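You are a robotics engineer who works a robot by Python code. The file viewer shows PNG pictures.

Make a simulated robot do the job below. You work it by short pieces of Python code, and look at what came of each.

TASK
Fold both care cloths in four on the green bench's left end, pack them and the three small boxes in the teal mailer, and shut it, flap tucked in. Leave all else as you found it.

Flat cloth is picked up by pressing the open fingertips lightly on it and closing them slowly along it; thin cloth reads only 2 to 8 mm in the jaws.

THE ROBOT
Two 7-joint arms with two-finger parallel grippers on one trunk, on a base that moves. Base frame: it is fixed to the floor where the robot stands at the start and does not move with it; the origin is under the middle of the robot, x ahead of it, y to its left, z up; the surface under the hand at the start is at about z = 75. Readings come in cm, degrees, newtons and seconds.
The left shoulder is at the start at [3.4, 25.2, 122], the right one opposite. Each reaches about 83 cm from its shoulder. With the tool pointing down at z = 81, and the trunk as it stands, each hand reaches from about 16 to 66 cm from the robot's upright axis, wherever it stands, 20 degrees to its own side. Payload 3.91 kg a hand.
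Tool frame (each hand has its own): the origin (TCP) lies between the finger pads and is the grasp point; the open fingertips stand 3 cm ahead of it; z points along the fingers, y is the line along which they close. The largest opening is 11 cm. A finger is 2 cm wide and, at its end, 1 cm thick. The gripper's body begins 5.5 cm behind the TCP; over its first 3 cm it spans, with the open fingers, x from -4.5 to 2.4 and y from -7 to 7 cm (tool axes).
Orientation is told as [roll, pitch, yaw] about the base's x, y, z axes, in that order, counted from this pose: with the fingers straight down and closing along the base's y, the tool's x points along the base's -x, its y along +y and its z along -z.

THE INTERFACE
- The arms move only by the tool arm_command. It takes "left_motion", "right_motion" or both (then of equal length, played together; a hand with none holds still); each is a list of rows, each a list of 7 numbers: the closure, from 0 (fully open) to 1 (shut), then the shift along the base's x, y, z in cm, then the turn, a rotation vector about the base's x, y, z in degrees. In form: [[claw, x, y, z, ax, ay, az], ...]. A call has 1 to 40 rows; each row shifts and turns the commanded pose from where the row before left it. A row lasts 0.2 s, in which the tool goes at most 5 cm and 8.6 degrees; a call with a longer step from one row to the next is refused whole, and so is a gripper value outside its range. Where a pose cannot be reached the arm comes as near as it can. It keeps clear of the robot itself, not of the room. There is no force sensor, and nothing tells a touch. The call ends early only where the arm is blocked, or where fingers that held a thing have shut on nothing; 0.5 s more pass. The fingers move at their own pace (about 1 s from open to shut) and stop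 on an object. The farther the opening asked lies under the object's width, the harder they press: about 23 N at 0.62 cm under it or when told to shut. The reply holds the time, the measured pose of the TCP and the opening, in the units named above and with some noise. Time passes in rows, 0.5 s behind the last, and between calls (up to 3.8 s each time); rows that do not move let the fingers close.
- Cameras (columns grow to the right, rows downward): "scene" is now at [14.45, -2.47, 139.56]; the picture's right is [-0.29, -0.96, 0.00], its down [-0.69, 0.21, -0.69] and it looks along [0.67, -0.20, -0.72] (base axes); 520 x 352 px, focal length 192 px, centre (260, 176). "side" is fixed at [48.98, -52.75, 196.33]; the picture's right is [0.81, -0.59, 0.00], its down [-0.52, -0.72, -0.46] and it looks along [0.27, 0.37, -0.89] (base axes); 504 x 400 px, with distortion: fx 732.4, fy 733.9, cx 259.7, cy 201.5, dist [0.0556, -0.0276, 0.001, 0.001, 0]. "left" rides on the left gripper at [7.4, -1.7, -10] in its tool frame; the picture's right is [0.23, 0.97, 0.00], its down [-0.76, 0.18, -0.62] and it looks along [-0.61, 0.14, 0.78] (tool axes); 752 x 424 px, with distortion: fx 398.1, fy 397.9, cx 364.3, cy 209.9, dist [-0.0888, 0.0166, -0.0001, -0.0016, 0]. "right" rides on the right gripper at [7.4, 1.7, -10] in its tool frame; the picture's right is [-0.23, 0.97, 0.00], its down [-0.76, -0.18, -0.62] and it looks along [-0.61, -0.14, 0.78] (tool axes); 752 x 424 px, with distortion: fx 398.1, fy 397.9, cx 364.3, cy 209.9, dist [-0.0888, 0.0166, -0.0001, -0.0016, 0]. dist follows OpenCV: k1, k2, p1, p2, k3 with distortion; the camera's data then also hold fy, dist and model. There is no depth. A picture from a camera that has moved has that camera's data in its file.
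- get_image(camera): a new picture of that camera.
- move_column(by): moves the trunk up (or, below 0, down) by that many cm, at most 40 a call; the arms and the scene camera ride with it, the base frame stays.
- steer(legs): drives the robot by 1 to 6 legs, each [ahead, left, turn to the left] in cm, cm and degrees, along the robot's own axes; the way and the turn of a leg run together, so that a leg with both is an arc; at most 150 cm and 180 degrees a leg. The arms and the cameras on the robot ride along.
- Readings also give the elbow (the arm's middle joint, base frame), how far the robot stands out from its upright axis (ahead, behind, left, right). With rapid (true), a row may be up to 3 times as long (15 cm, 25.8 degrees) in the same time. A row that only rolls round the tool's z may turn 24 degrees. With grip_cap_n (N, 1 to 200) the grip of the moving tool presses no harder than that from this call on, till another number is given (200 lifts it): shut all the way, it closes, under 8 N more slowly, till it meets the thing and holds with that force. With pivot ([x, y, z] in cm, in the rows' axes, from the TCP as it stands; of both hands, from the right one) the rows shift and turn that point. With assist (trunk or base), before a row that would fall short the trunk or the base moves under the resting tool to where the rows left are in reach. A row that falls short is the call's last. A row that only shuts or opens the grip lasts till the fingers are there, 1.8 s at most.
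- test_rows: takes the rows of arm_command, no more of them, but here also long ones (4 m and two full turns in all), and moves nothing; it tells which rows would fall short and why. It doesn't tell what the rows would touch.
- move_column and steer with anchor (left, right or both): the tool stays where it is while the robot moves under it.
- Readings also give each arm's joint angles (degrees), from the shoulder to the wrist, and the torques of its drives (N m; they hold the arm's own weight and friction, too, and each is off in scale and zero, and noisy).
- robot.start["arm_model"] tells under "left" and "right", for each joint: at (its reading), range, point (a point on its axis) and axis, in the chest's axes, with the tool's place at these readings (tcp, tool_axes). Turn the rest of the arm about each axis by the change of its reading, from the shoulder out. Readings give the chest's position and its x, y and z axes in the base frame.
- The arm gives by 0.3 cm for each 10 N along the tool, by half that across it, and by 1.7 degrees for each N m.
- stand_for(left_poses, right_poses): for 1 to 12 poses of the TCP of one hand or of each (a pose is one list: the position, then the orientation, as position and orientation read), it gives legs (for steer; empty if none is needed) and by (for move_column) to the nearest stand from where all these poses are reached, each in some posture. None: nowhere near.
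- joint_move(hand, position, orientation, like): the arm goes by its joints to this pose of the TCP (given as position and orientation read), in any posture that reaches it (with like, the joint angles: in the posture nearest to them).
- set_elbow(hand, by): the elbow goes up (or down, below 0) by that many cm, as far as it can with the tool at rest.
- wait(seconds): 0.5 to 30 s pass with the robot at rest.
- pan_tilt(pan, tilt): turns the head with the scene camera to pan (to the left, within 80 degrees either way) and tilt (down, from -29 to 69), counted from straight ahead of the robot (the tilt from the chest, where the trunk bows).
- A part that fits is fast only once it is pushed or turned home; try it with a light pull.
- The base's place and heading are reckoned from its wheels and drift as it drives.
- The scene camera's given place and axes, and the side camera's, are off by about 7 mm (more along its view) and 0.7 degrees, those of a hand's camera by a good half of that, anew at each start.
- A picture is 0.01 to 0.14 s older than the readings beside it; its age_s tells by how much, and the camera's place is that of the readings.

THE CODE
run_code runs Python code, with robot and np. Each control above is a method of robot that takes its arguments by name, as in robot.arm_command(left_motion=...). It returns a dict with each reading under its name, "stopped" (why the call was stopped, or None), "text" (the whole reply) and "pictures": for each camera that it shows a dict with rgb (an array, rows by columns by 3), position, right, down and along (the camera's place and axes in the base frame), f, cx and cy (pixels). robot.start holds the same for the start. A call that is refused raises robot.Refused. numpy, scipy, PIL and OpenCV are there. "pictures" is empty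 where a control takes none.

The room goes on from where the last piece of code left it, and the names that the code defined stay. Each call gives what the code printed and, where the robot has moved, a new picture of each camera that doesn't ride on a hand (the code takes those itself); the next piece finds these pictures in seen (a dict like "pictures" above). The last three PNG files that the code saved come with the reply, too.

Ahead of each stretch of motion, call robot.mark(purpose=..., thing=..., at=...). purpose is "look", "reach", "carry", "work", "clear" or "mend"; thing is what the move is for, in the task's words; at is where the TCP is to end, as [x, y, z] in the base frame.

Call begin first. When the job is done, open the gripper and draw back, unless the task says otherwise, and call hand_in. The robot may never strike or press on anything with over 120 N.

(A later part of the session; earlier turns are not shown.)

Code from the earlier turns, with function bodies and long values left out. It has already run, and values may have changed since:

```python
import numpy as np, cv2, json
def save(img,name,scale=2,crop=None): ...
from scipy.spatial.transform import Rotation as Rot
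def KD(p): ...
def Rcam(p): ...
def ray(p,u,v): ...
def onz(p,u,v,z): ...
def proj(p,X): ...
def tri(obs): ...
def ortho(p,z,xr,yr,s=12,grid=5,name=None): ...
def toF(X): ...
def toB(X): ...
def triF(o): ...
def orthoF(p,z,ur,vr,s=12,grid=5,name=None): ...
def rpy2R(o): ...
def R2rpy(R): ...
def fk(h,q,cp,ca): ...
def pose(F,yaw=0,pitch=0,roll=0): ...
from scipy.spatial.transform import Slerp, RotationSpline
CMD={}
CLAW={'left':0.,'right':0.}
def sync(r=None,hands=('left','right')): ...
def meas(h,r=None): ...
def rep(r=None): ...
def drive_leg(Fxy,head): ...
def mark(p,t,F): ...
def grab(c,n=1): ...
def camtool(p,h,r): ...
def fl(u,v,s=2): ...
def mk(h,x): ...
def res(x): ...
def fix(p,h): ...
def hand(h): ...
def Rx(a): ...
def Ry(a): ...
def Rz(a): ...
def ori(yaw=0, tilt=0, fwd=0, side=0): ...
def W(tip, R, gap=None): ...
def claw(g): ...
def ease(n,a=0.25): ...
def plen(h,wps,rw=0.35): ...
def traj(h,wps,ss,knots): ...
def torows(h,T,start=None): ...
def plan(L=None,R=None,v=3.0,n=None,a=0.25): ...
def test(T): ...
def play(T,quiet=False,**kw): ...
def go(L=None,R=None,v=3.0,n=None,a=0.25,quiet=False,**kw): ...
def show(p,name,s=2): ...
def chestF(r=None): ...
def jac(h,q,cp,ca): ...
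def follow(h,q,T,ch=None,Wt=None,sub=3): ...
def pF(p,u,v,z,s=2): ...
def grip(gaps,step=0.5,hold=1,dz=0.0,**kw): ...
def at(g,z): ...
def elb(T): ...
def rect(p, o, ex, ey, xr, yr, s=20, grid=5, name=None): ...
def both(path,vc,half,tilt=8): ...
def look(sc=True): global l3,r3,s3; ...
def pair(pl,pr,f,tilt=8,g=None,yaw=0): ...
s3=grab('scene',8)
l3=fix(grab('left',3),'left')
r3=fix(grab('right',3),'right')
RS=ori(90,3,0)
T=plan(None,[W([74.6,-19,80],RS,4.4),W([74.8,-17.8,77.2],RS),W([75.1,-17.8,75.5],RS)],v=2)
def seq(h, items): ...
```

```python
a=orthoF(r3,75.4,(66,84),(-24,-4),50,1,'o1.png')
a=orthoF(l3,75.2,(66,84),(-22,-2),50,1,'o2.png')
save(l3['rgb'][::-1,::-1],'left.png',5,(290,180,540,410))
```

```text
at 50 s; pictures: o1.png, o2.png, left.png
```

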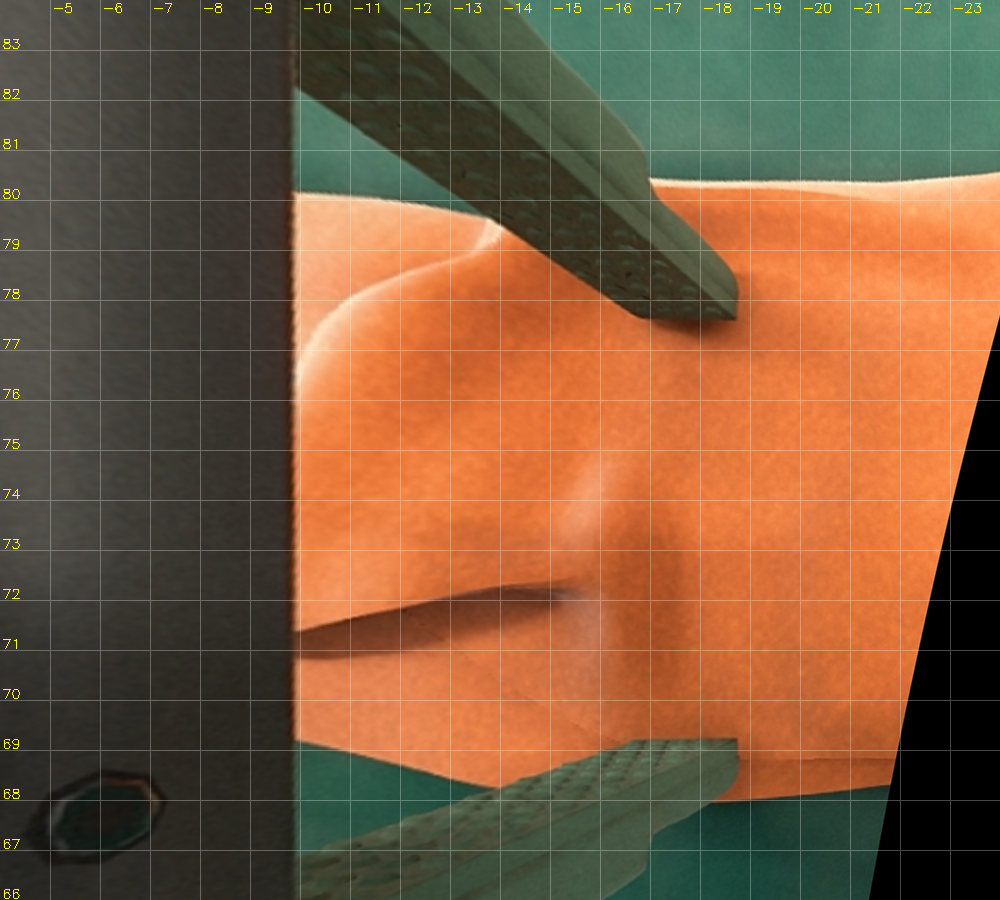

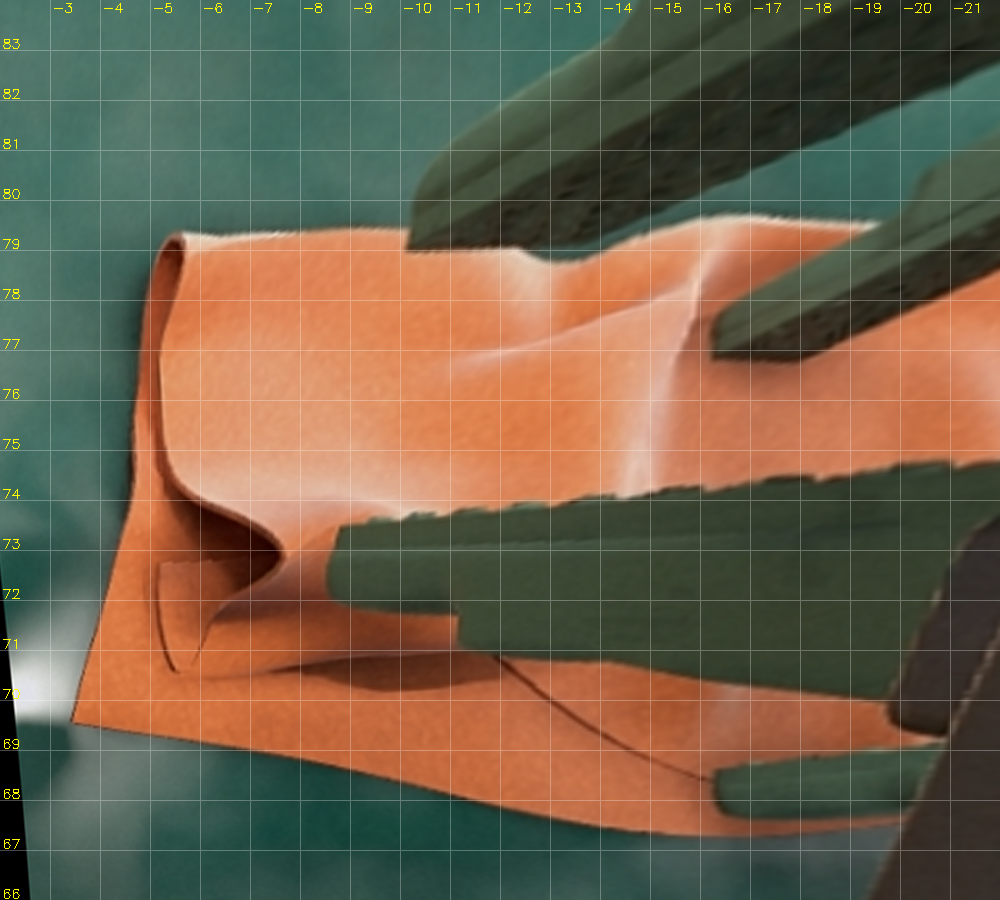

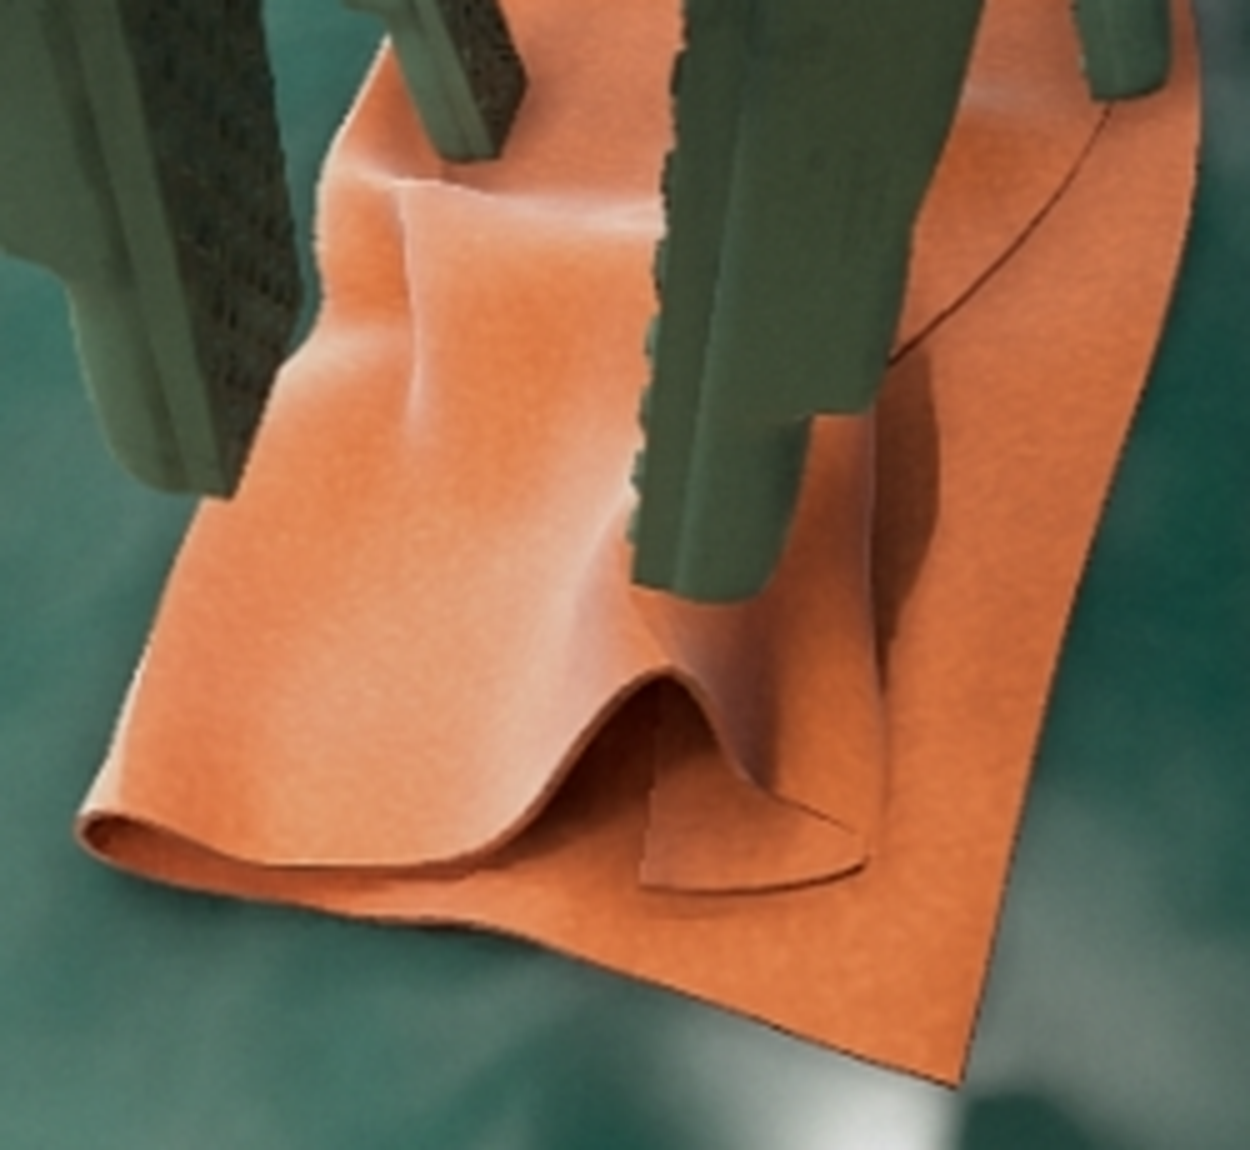

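```python
LS=ori(-90,14,0)
T=plan([W([72.6,-8.6,79],LS,6),W([72.9,-9.6,76.3],LS,6)],None,v=1.8)
sv=dict(CMD),dict(CLAW); CMD['left']=T['left'][-1][:2]; CLAW['left']=T['left'][-1][2]
T['left']+=seq('left',[([75.0,-9.6,76.0],LS,4,5)]); CMD.update(sv[0]); CLAW.update(sv[1])
test(T); elb(T)
mark('mend','orange care cloth',[75,-8.9,79])
play(T)
look(False)
```

```text
test 13 rows: every row is in reach
l 0 elb [48. 20. 91.] wr [ 66.  -3. 102.] q [ 83.  17. -50.  95.  42. -98. -38.] e 0.0
l 2 elb [49. 18. 91.] wr [ 69.  -3. 102.] q [ 84.  13. -48.  87.  48. -99. -40.] e 0.0
l 4 elb [49. 16. 92.] wr [ 72.  -3. 101.] q [  86.    9.  -46.   76.   53. -100.  -43.] e 0.0
l 6 elb [49. 15. 92.] wr [73. -4. 98.] q [ 85.   7. -47.  71.  53. -97. -45.] e 0.0
l 8 elb [49. 14. 92.] wr [73. -4. 98.] q [ 85.   7. -47.  69.  52. -96. -46.] e 0.0
l 10 elb [50. 14. 92.] wr [74. -4. 97.] q [ 86.   6. -47.  66.  52. -95. -48.] e 0.0
l 12 elb [50. 13. 93.] wr [75. -4. 97.] q [ 87.   5. -47.  62.  52. -94. -49.] e 0.0
l tcp [75.02 -8.97 78.91] tip [75.   -9.69 76.  ] err [ 0.02 -0.1  -0.  ] [ 0.2  0.4 -0.2] gap 3.97 elb [50. 13. 93.] q [ 88   4 -47  62  52 -94 -50]
r tcp [ 73.36 -17.95  78.48] tip [ 73.37 -17.79  75.48] err [-0.04  0.01  0.15] [ 0.  -0.1 -0. ] gap 8.32 elb [ 52. -41.  98.] q [100  11 -75  66  69 -89 -39]
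t 53.0 base [ 13.51 -12.3 ] -0.4 chest [ 19.11 -12.26 110.12] pitch 30.4 out [67.0, 30.0, 34.0, 36.0]
NOTE ["left joints allow a turn about the tool's z of: [130.0, -130.0]"]
at 53 s; pictures: scene, side, left.png, right.png
```

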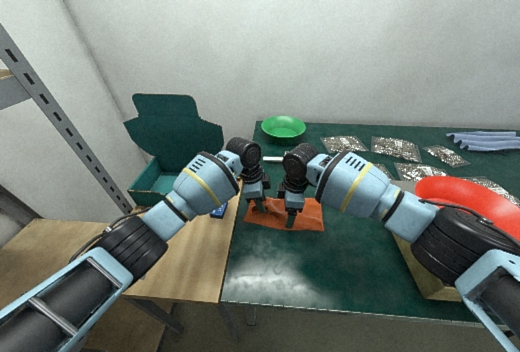

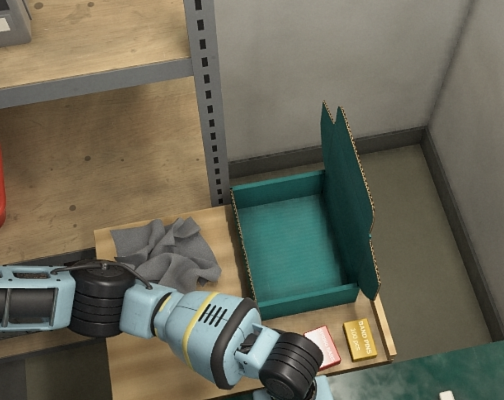

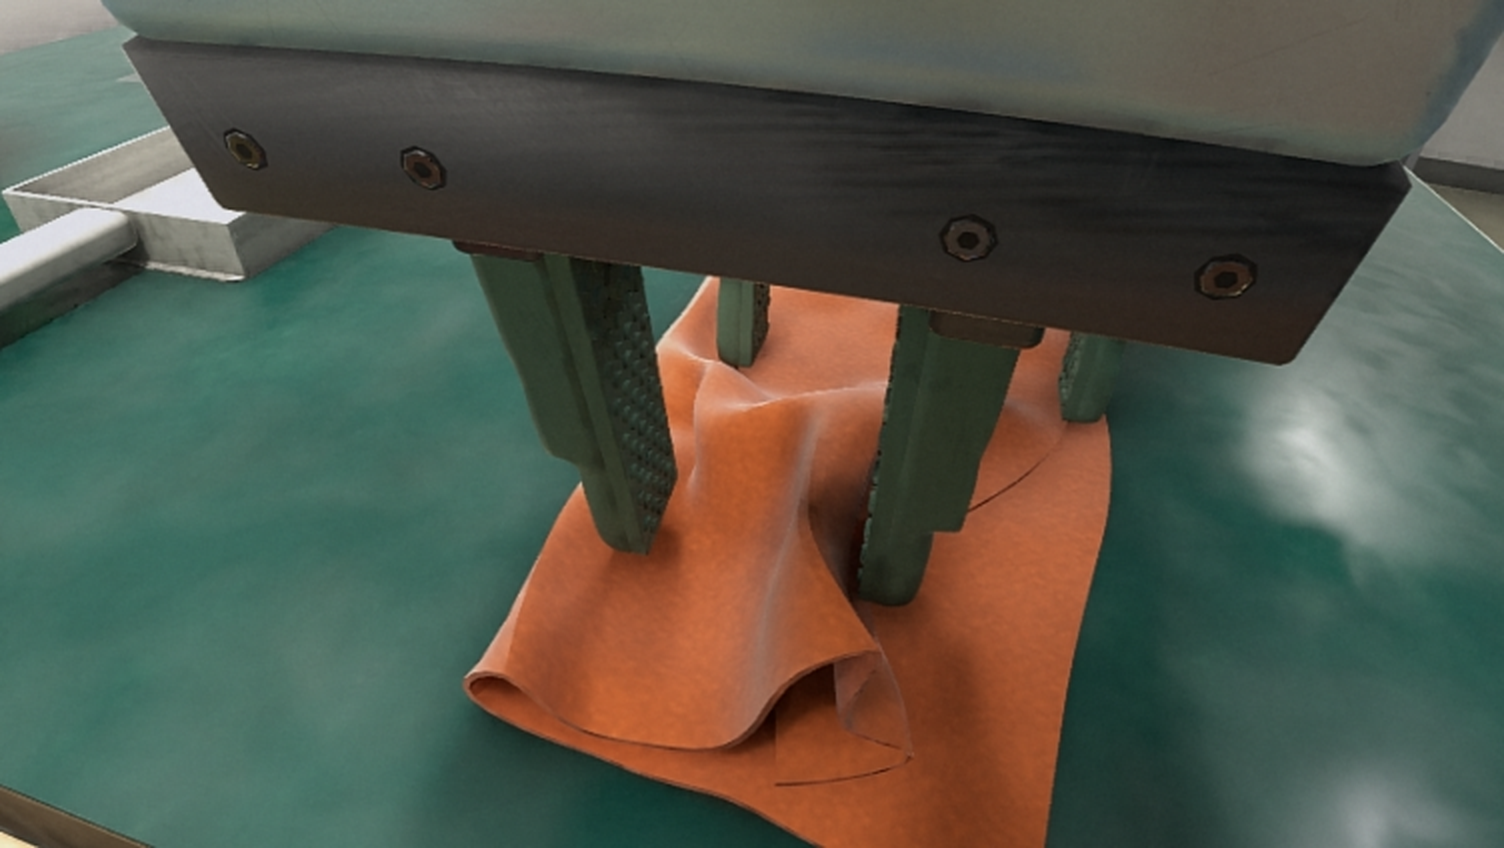

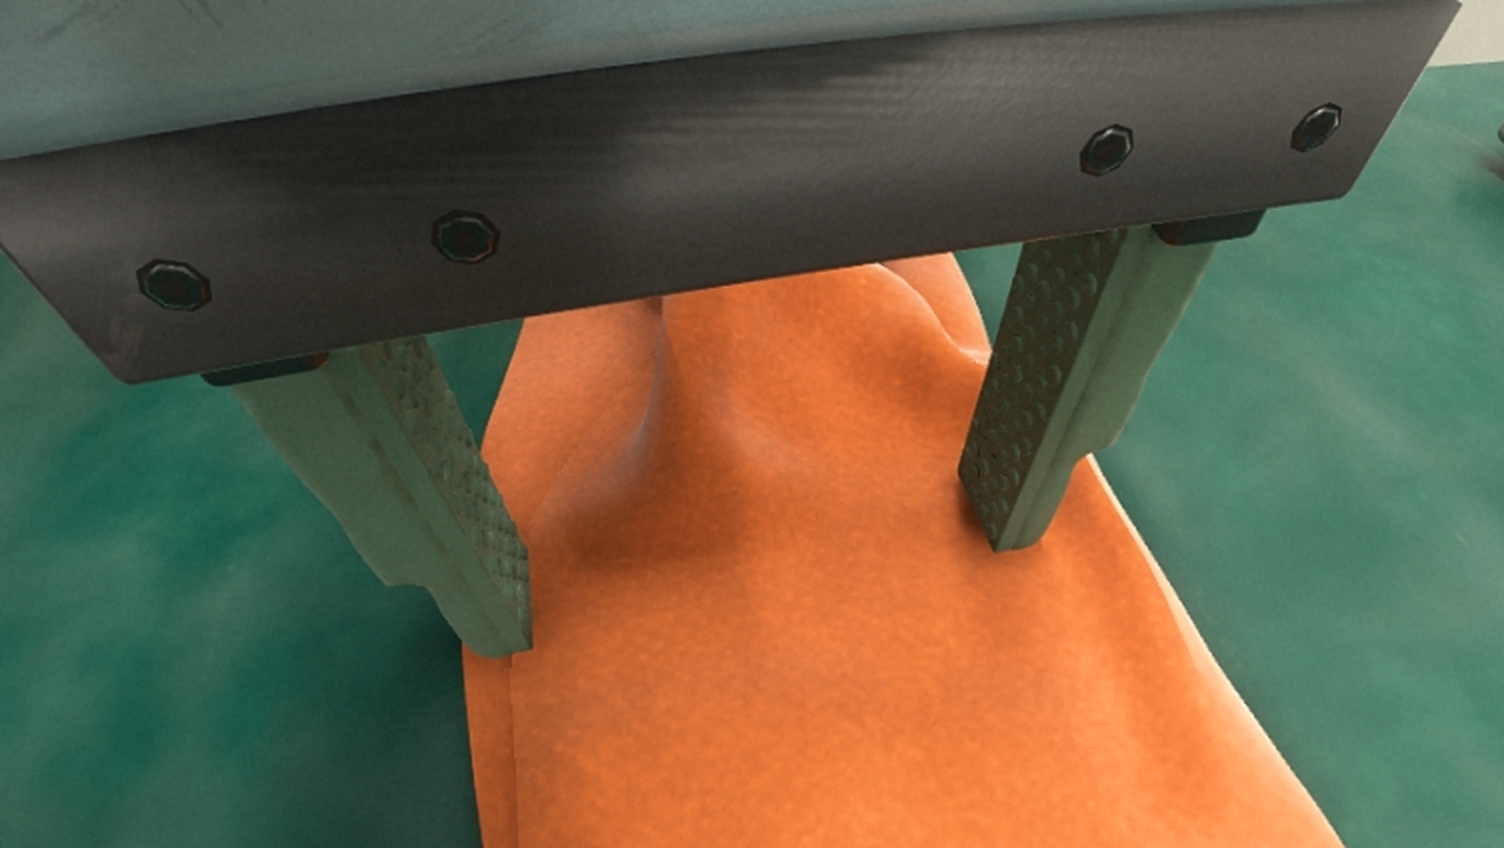

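```python
a=orthoF(l3,75.2,(66,84),(-22,-2),50,1,'o2.png')
save(l3['rgb'][::-1,::-1],'left.png',5,(300,180,570,420))
s3=grab('scene',6); save(s3['rgb'],'scene.png',12,(235,185,335,240))
```

```text
at 53 s; pictures: o2.png, left.png, scene.png
```

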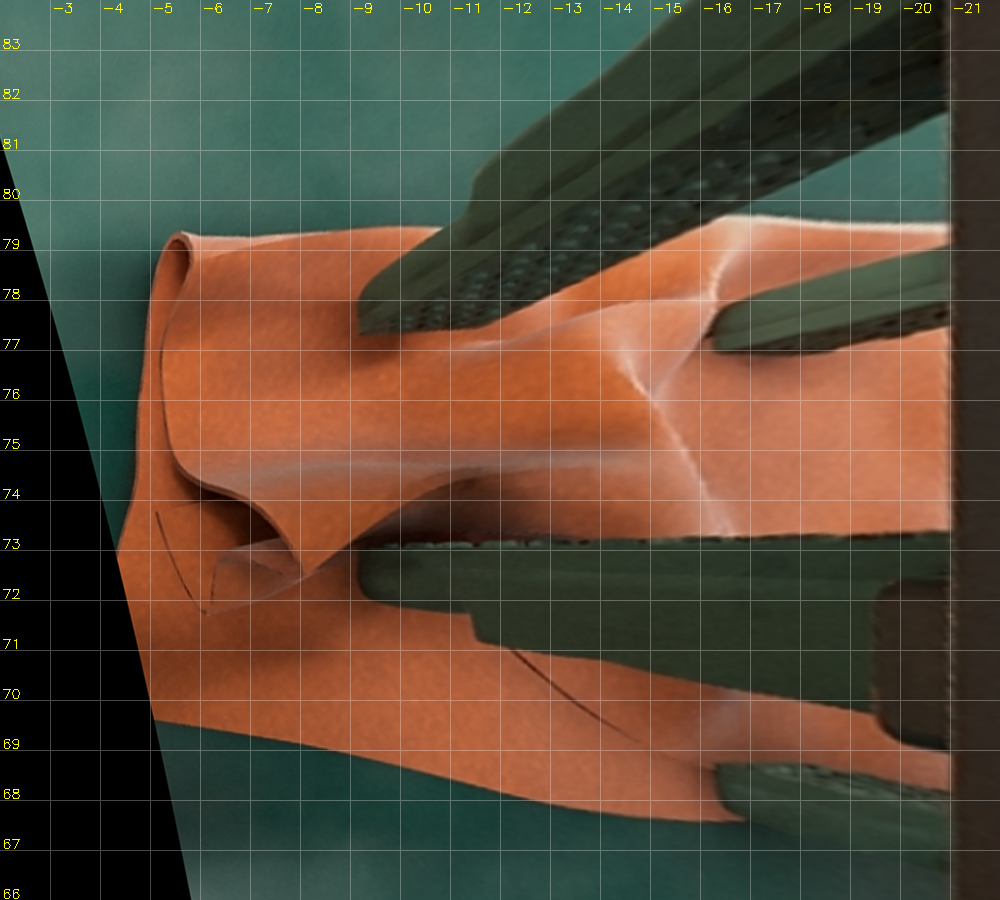

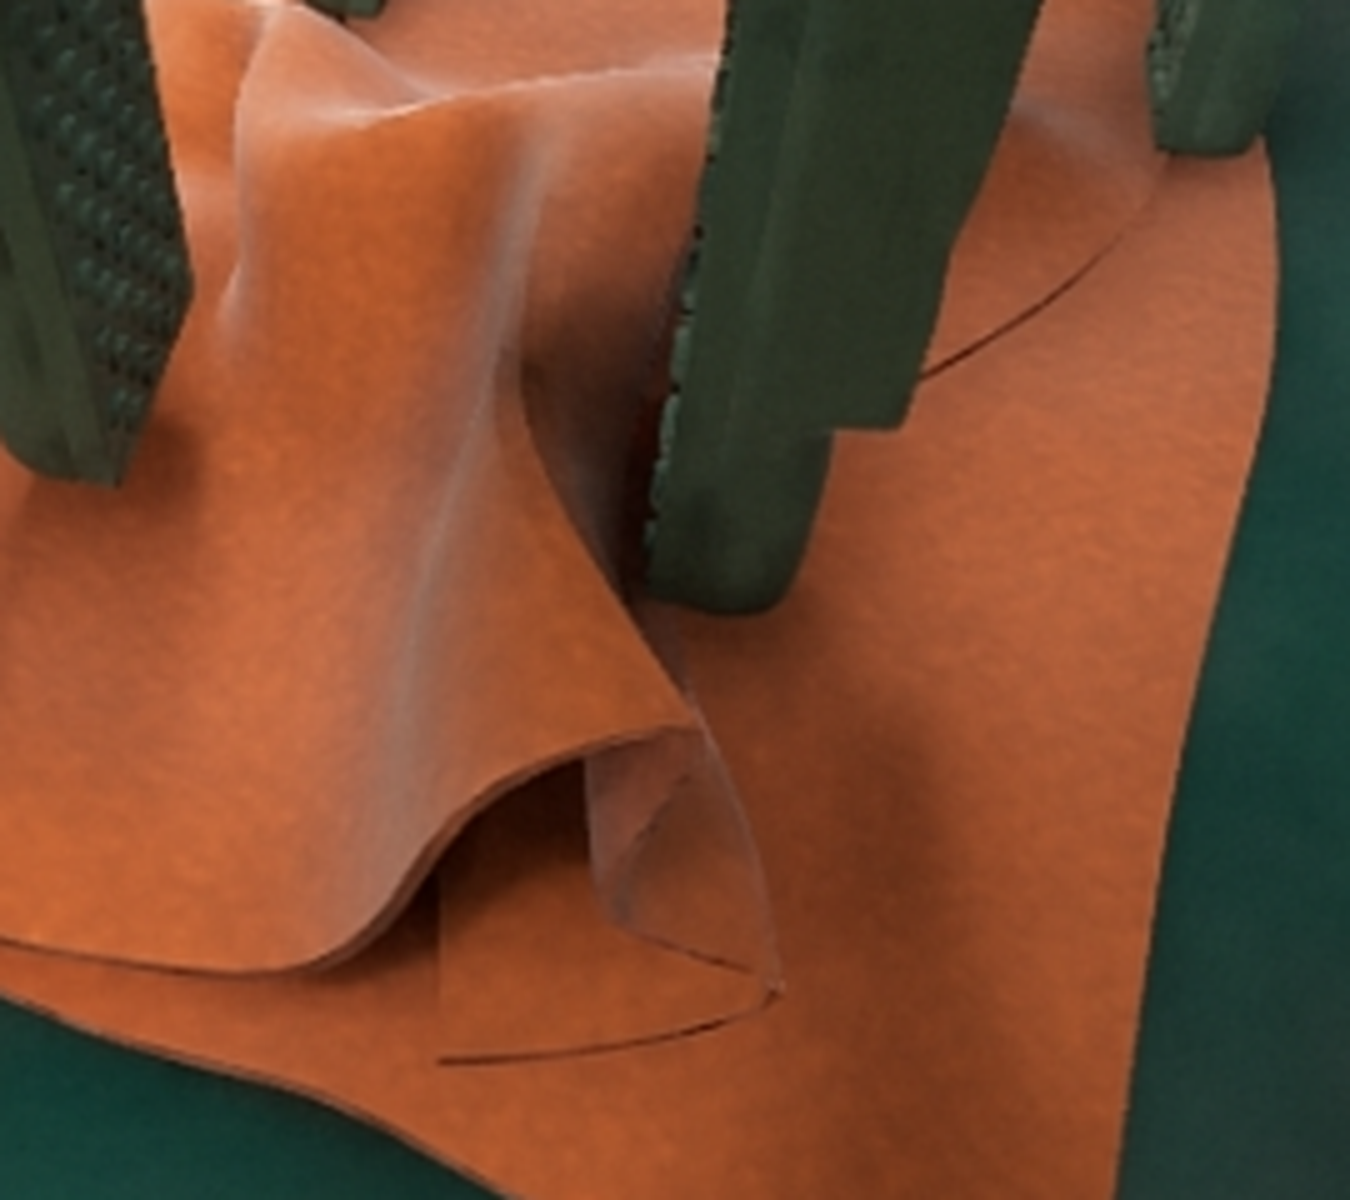

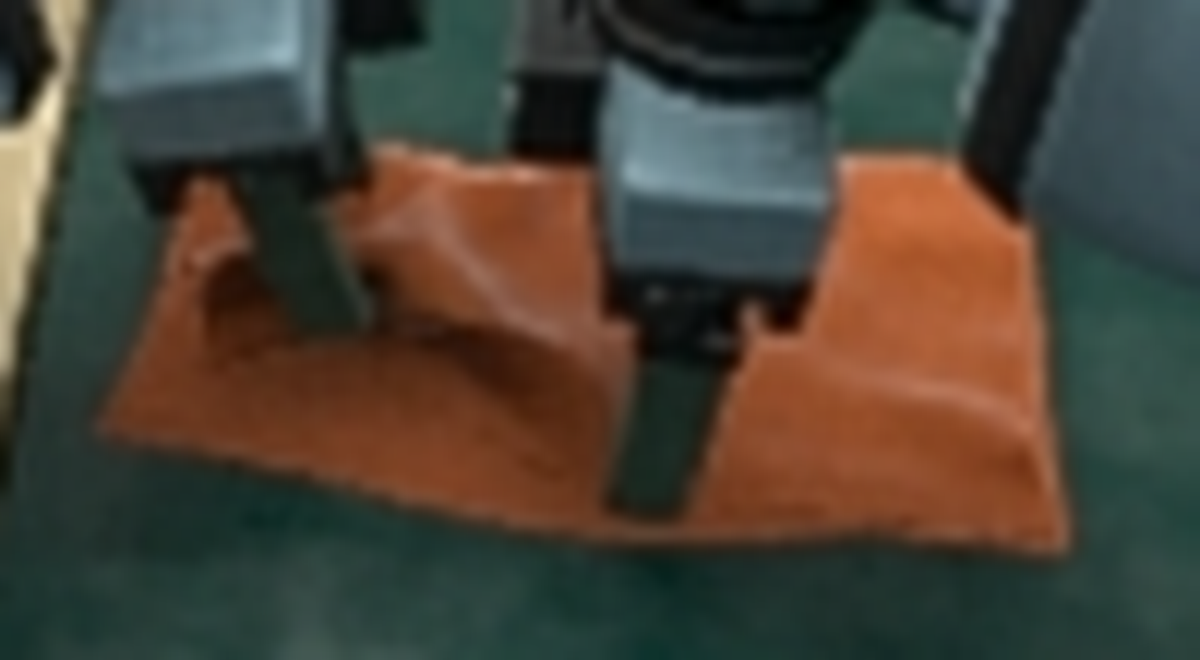

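```python
LS=ori(-90,4,0)
mark('mend','orange care cloth',[75,-11.4,78.3])
Rw=[W([73.4,-18.3,78.5],RS),W([73.6,-26.3,81],ori(90,5,0),6)]
T=plan(None,Rw,n=9)
T['left']=seq('left',[([75.0,-9.6,76.0],ori(-90,14,0),4,4),([75.1,-11.6,75.9],LS,4,3),([75.1,-11.6,75.05],LS,4,2)])
play(T)
look(False)
```

```text
l tcp [ 75.14 -11.43  78.09] tip [ 75.13 -11.62  75.1 ] err [ 0.04 -0.04  0.05] [ 0.3  0.2 -0.2] gap 3.97 elb [51.  9. 95.] q [ 92  -2 -53  53  47 -96 -48]
r tcp [ 73.5  -26.47  84.02] tip [ 73.51 -26.2   81.03] err [-0.1   0.09  0.03] [ 0.1 -0.1 -0. ] gap 6.17 elb [ 51. -49. 100.] q [103  24 -71  77  75 -93 -42]
t 55.3 base [ 13.51 -12.3 ] -0.4 chest [ 19.15 -12.24 110.03] pitch 30.5 out [68.0, 30.0, 32.0, 44.0]
NOTE ["left joints allow a turn about the tool's z of: [130.0, -230.0]", "right joints allow a turn about the tool's z of: [230.0, -130.0]"]
at 55 s; pictures: scene, side, left.png, right.png
```

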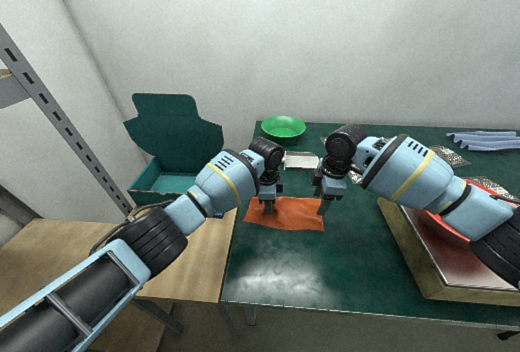

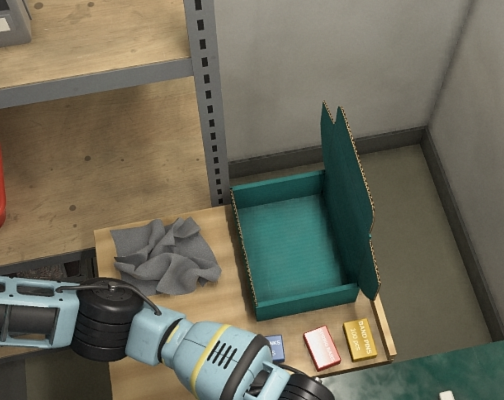

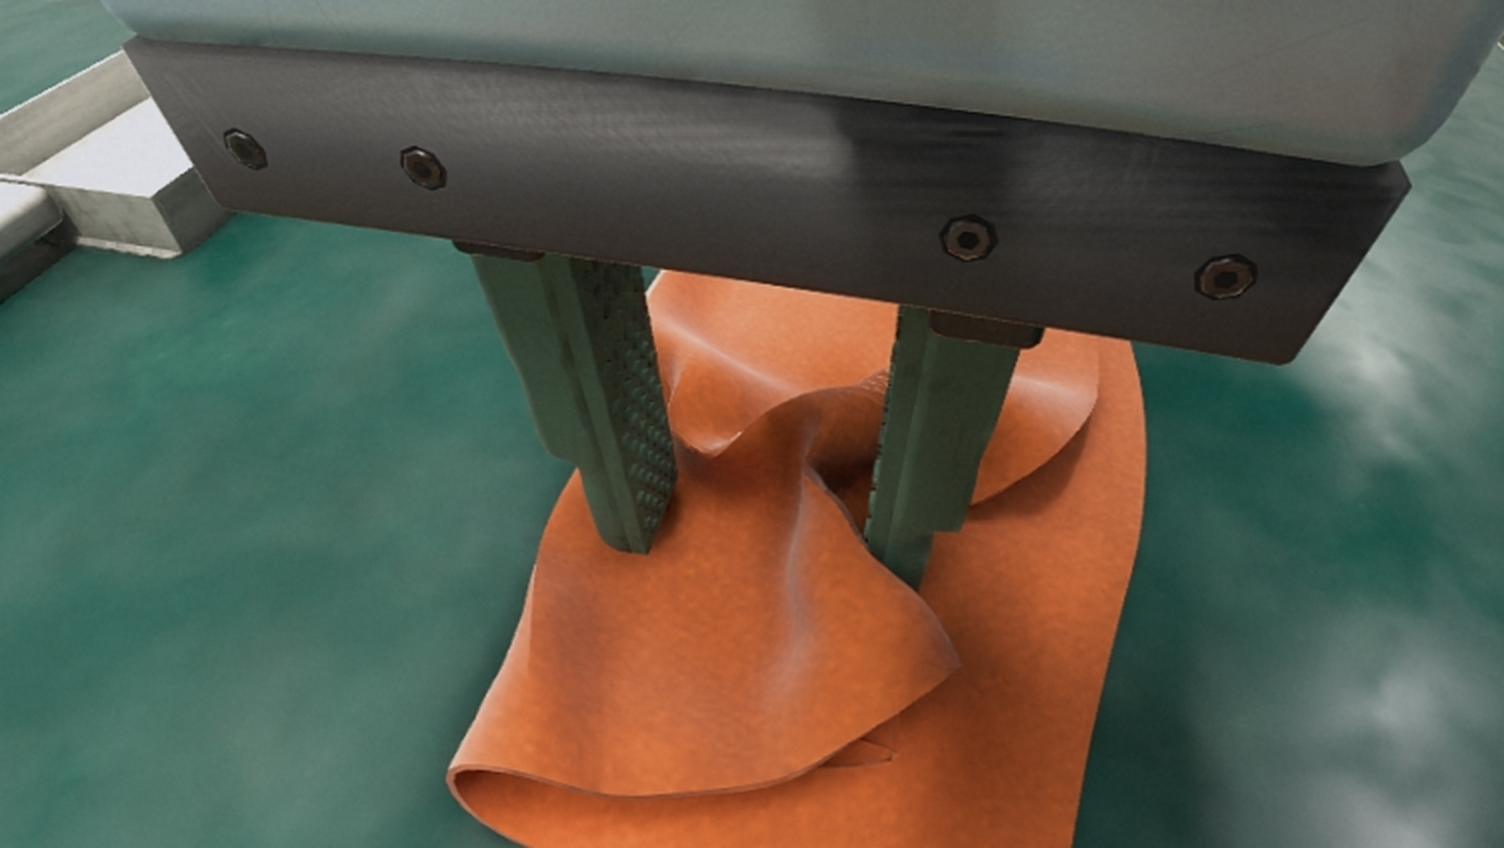

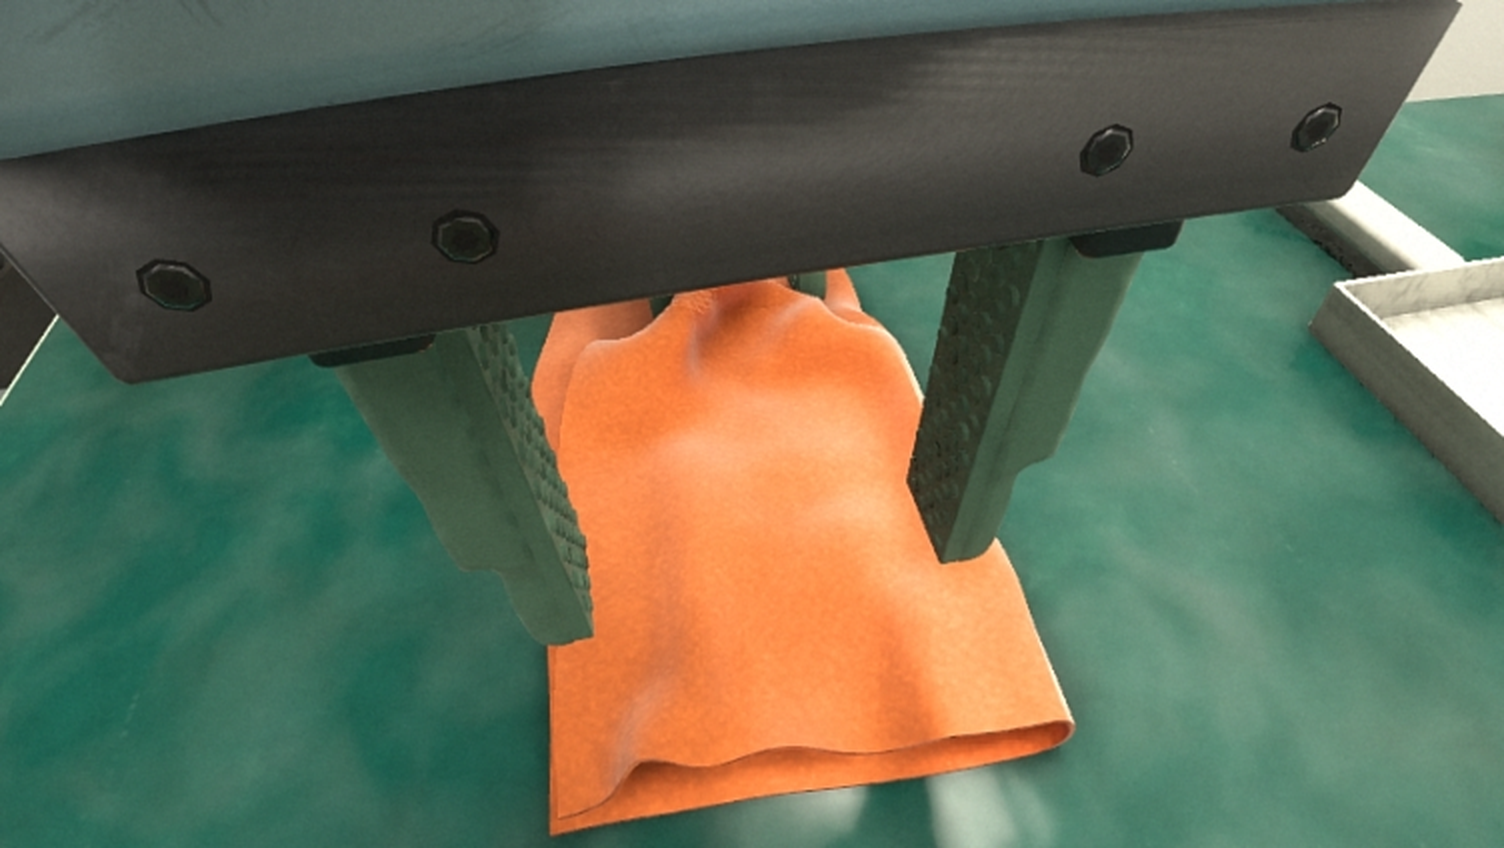

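```python
mark('mend','orange care cloth',[73.4,-9.8,78])
play({'left':seq('left',[([75.1,-11.6,74.92],LS,4,1),([73.4,-10.0,74.92],LS,8,8)])})
look(); save(s3['rgb'],'scene.png',12,(235,185,335,240))
```

```text
l tcp [73.36 -9.81 78.  ] tip [ 73.35 -10.01  75.01] err [-0.04 -0.02  0.09] [ 0.3  0.1 -0.1] gap 7.98 elb [50. 11. 93.] q [ 88   2 -52  63  47 -99 -45]
r tcp [ 73.5  -26.47  84.01] tip [ 73.51 -26.21  81.02] err [-0.1   0.09  0.02] [ 0.  -0.1 -0. ] gap 6.17 elb [ 51. -49. 100.] q [103  24 -71  76  75 -93 -42]
t 57.5 base [ 13.51 -12.3 ] -0.4 chest [ 19.14 -12.25 110.03] pitch 30.5 out [66.0, 30.0, 32.0, 44.0]
NOTE ["left joints allow a turn about the tool's z of: [130.0, -220.0]"]
at 58 s; pictures: scene, side, left.png, right.png, scene.png
```

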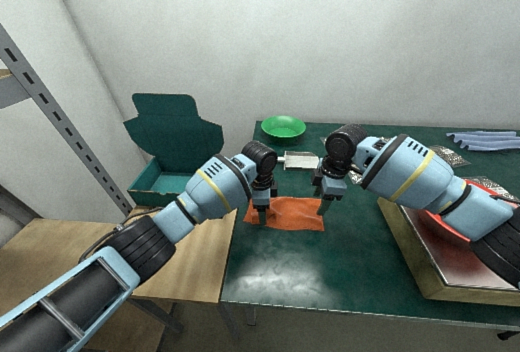

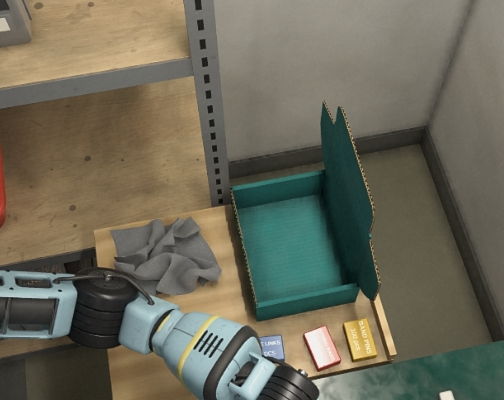

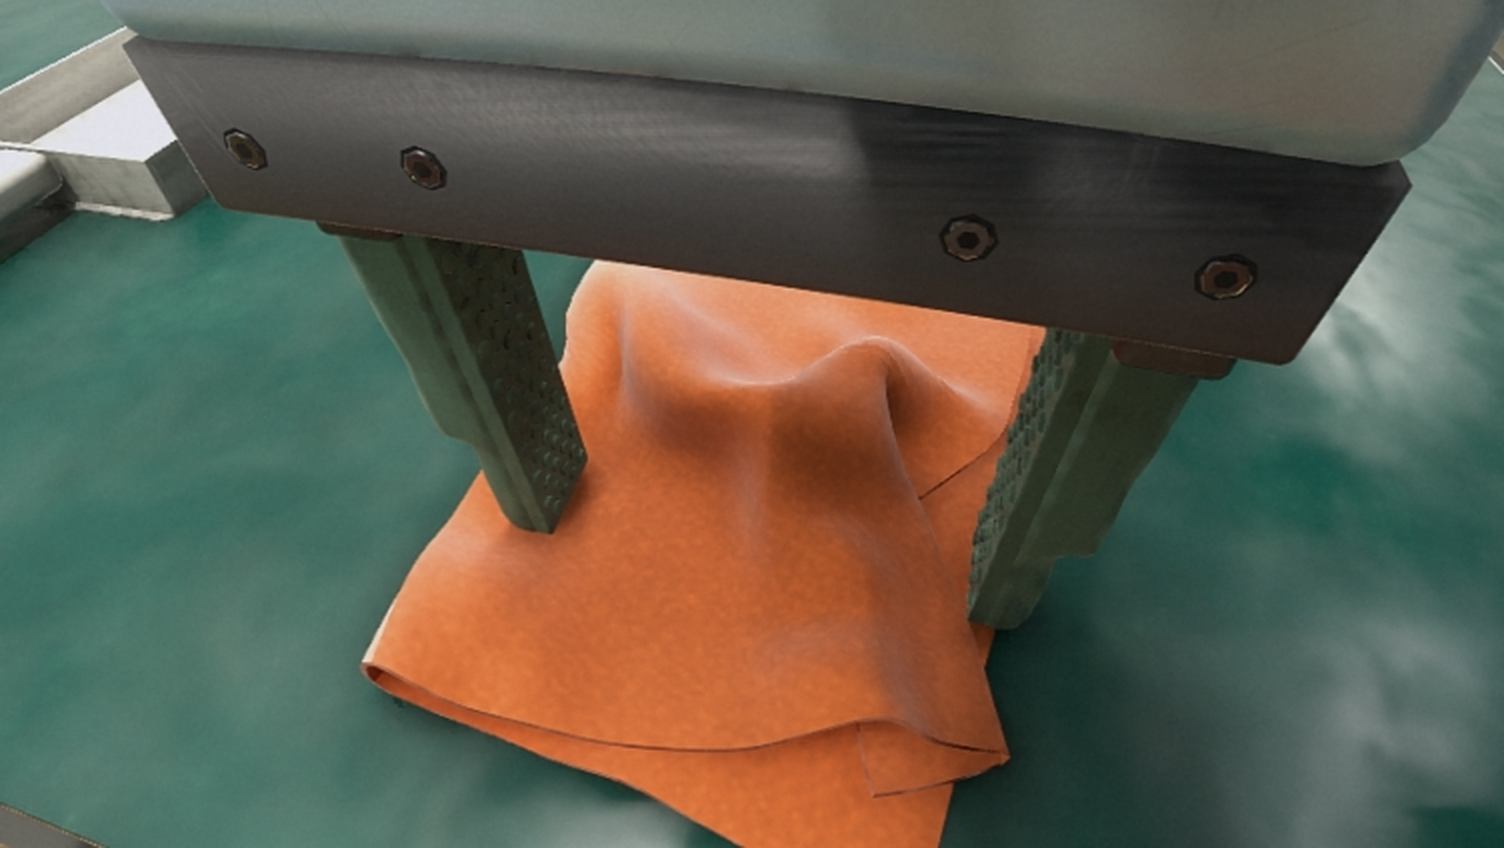

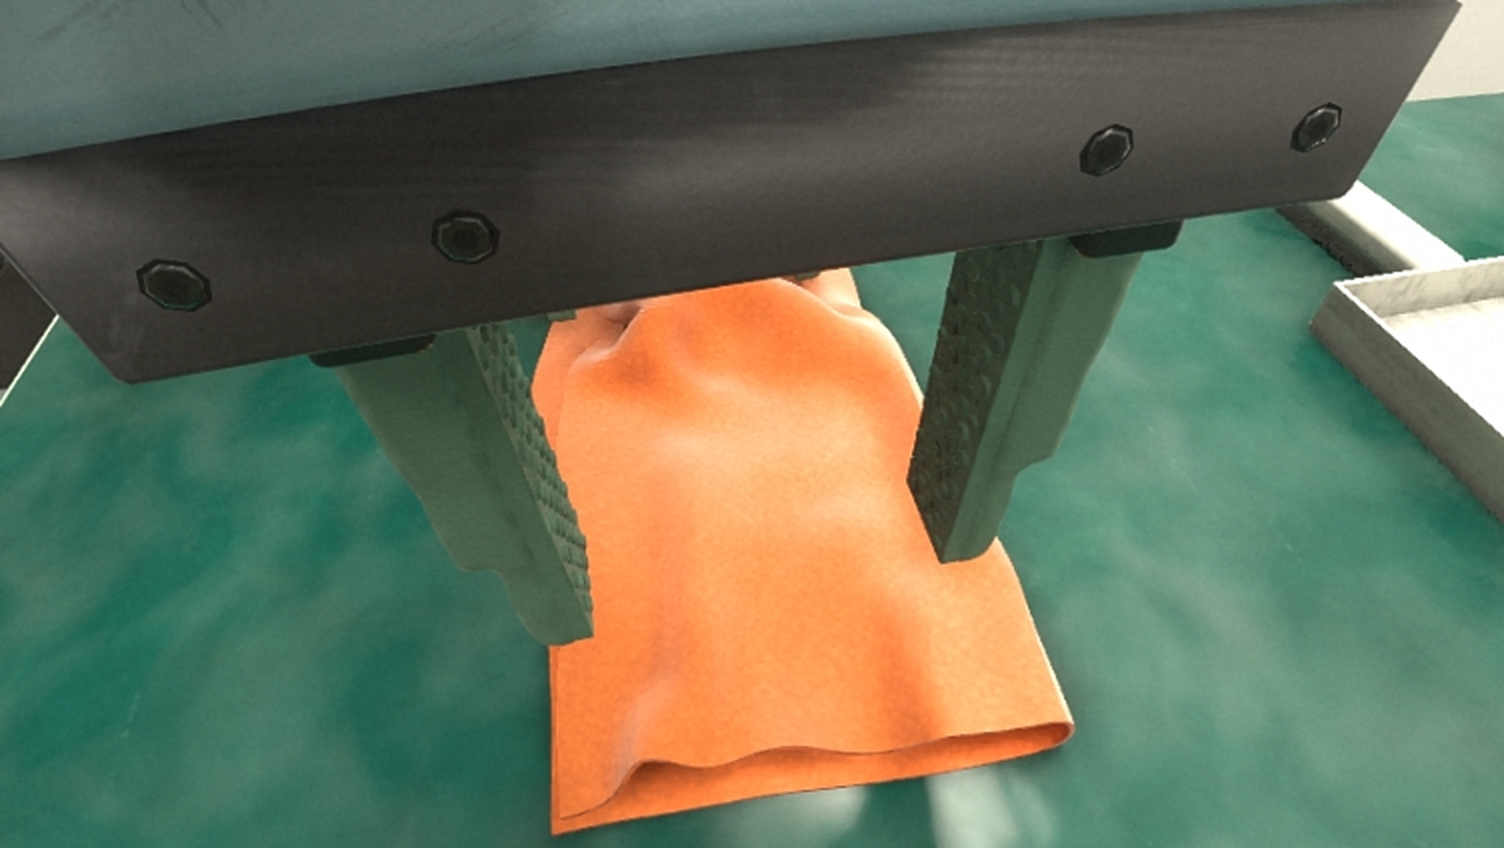

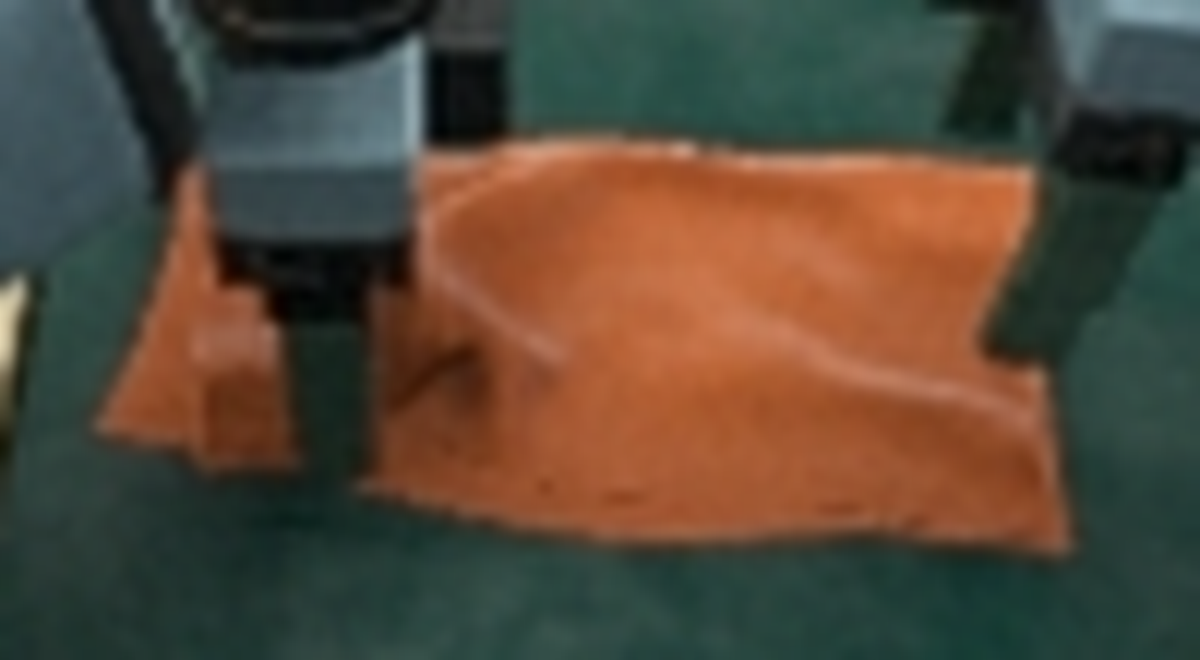

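```python
mark('mend','orange care cloth',[73.8,-7.4,78])
LS2=ori(-105,3,0)
play({'left':seq('left',[([73.4,-10.0,76.8],LS,8,2),([73.7,-8.6,76.8],LS,6.4,3),([73.7,-8.6,74.92],LS,6.4,3),([73.9,-7.6,74.92],LS2,6.4,5)])})
look(); save(s3['rgb'],'scene.png',12,(235,185,335,240))
```

```text
l tcp [73.87 -7.61 78.07] tip [73.82 -7.76 75.07] err [-0.07 -0.17  0.15] [0.1 0.3 0.3] gap 6.43 elb [51. 13. 93.] q [ 90   4 -54  62  50 -99 -60]
r tcp [ 73.49 -26.48  84.02] tip [ 73.49 -26.22  81.03] err [-0.11  0.08  0.03] [ 0.  -0.1 -0. ] gap 6.17 elb [ 51. -49. 100.] q [103  24 -71  76  75 -93 -42]
t 60.5 base [ 13.51 -12.3 ] -0.4 chest [ 19.13 -12.27 110.03] pitch 30.5 out [67.0, 30.0, 33.0, 44.0]
NOTE ["left joints allow a turn about the tool's z of: [120.0, -260.0]"]
at 61 s; pictures: scene, side, left.png, right.png, scene.png
```

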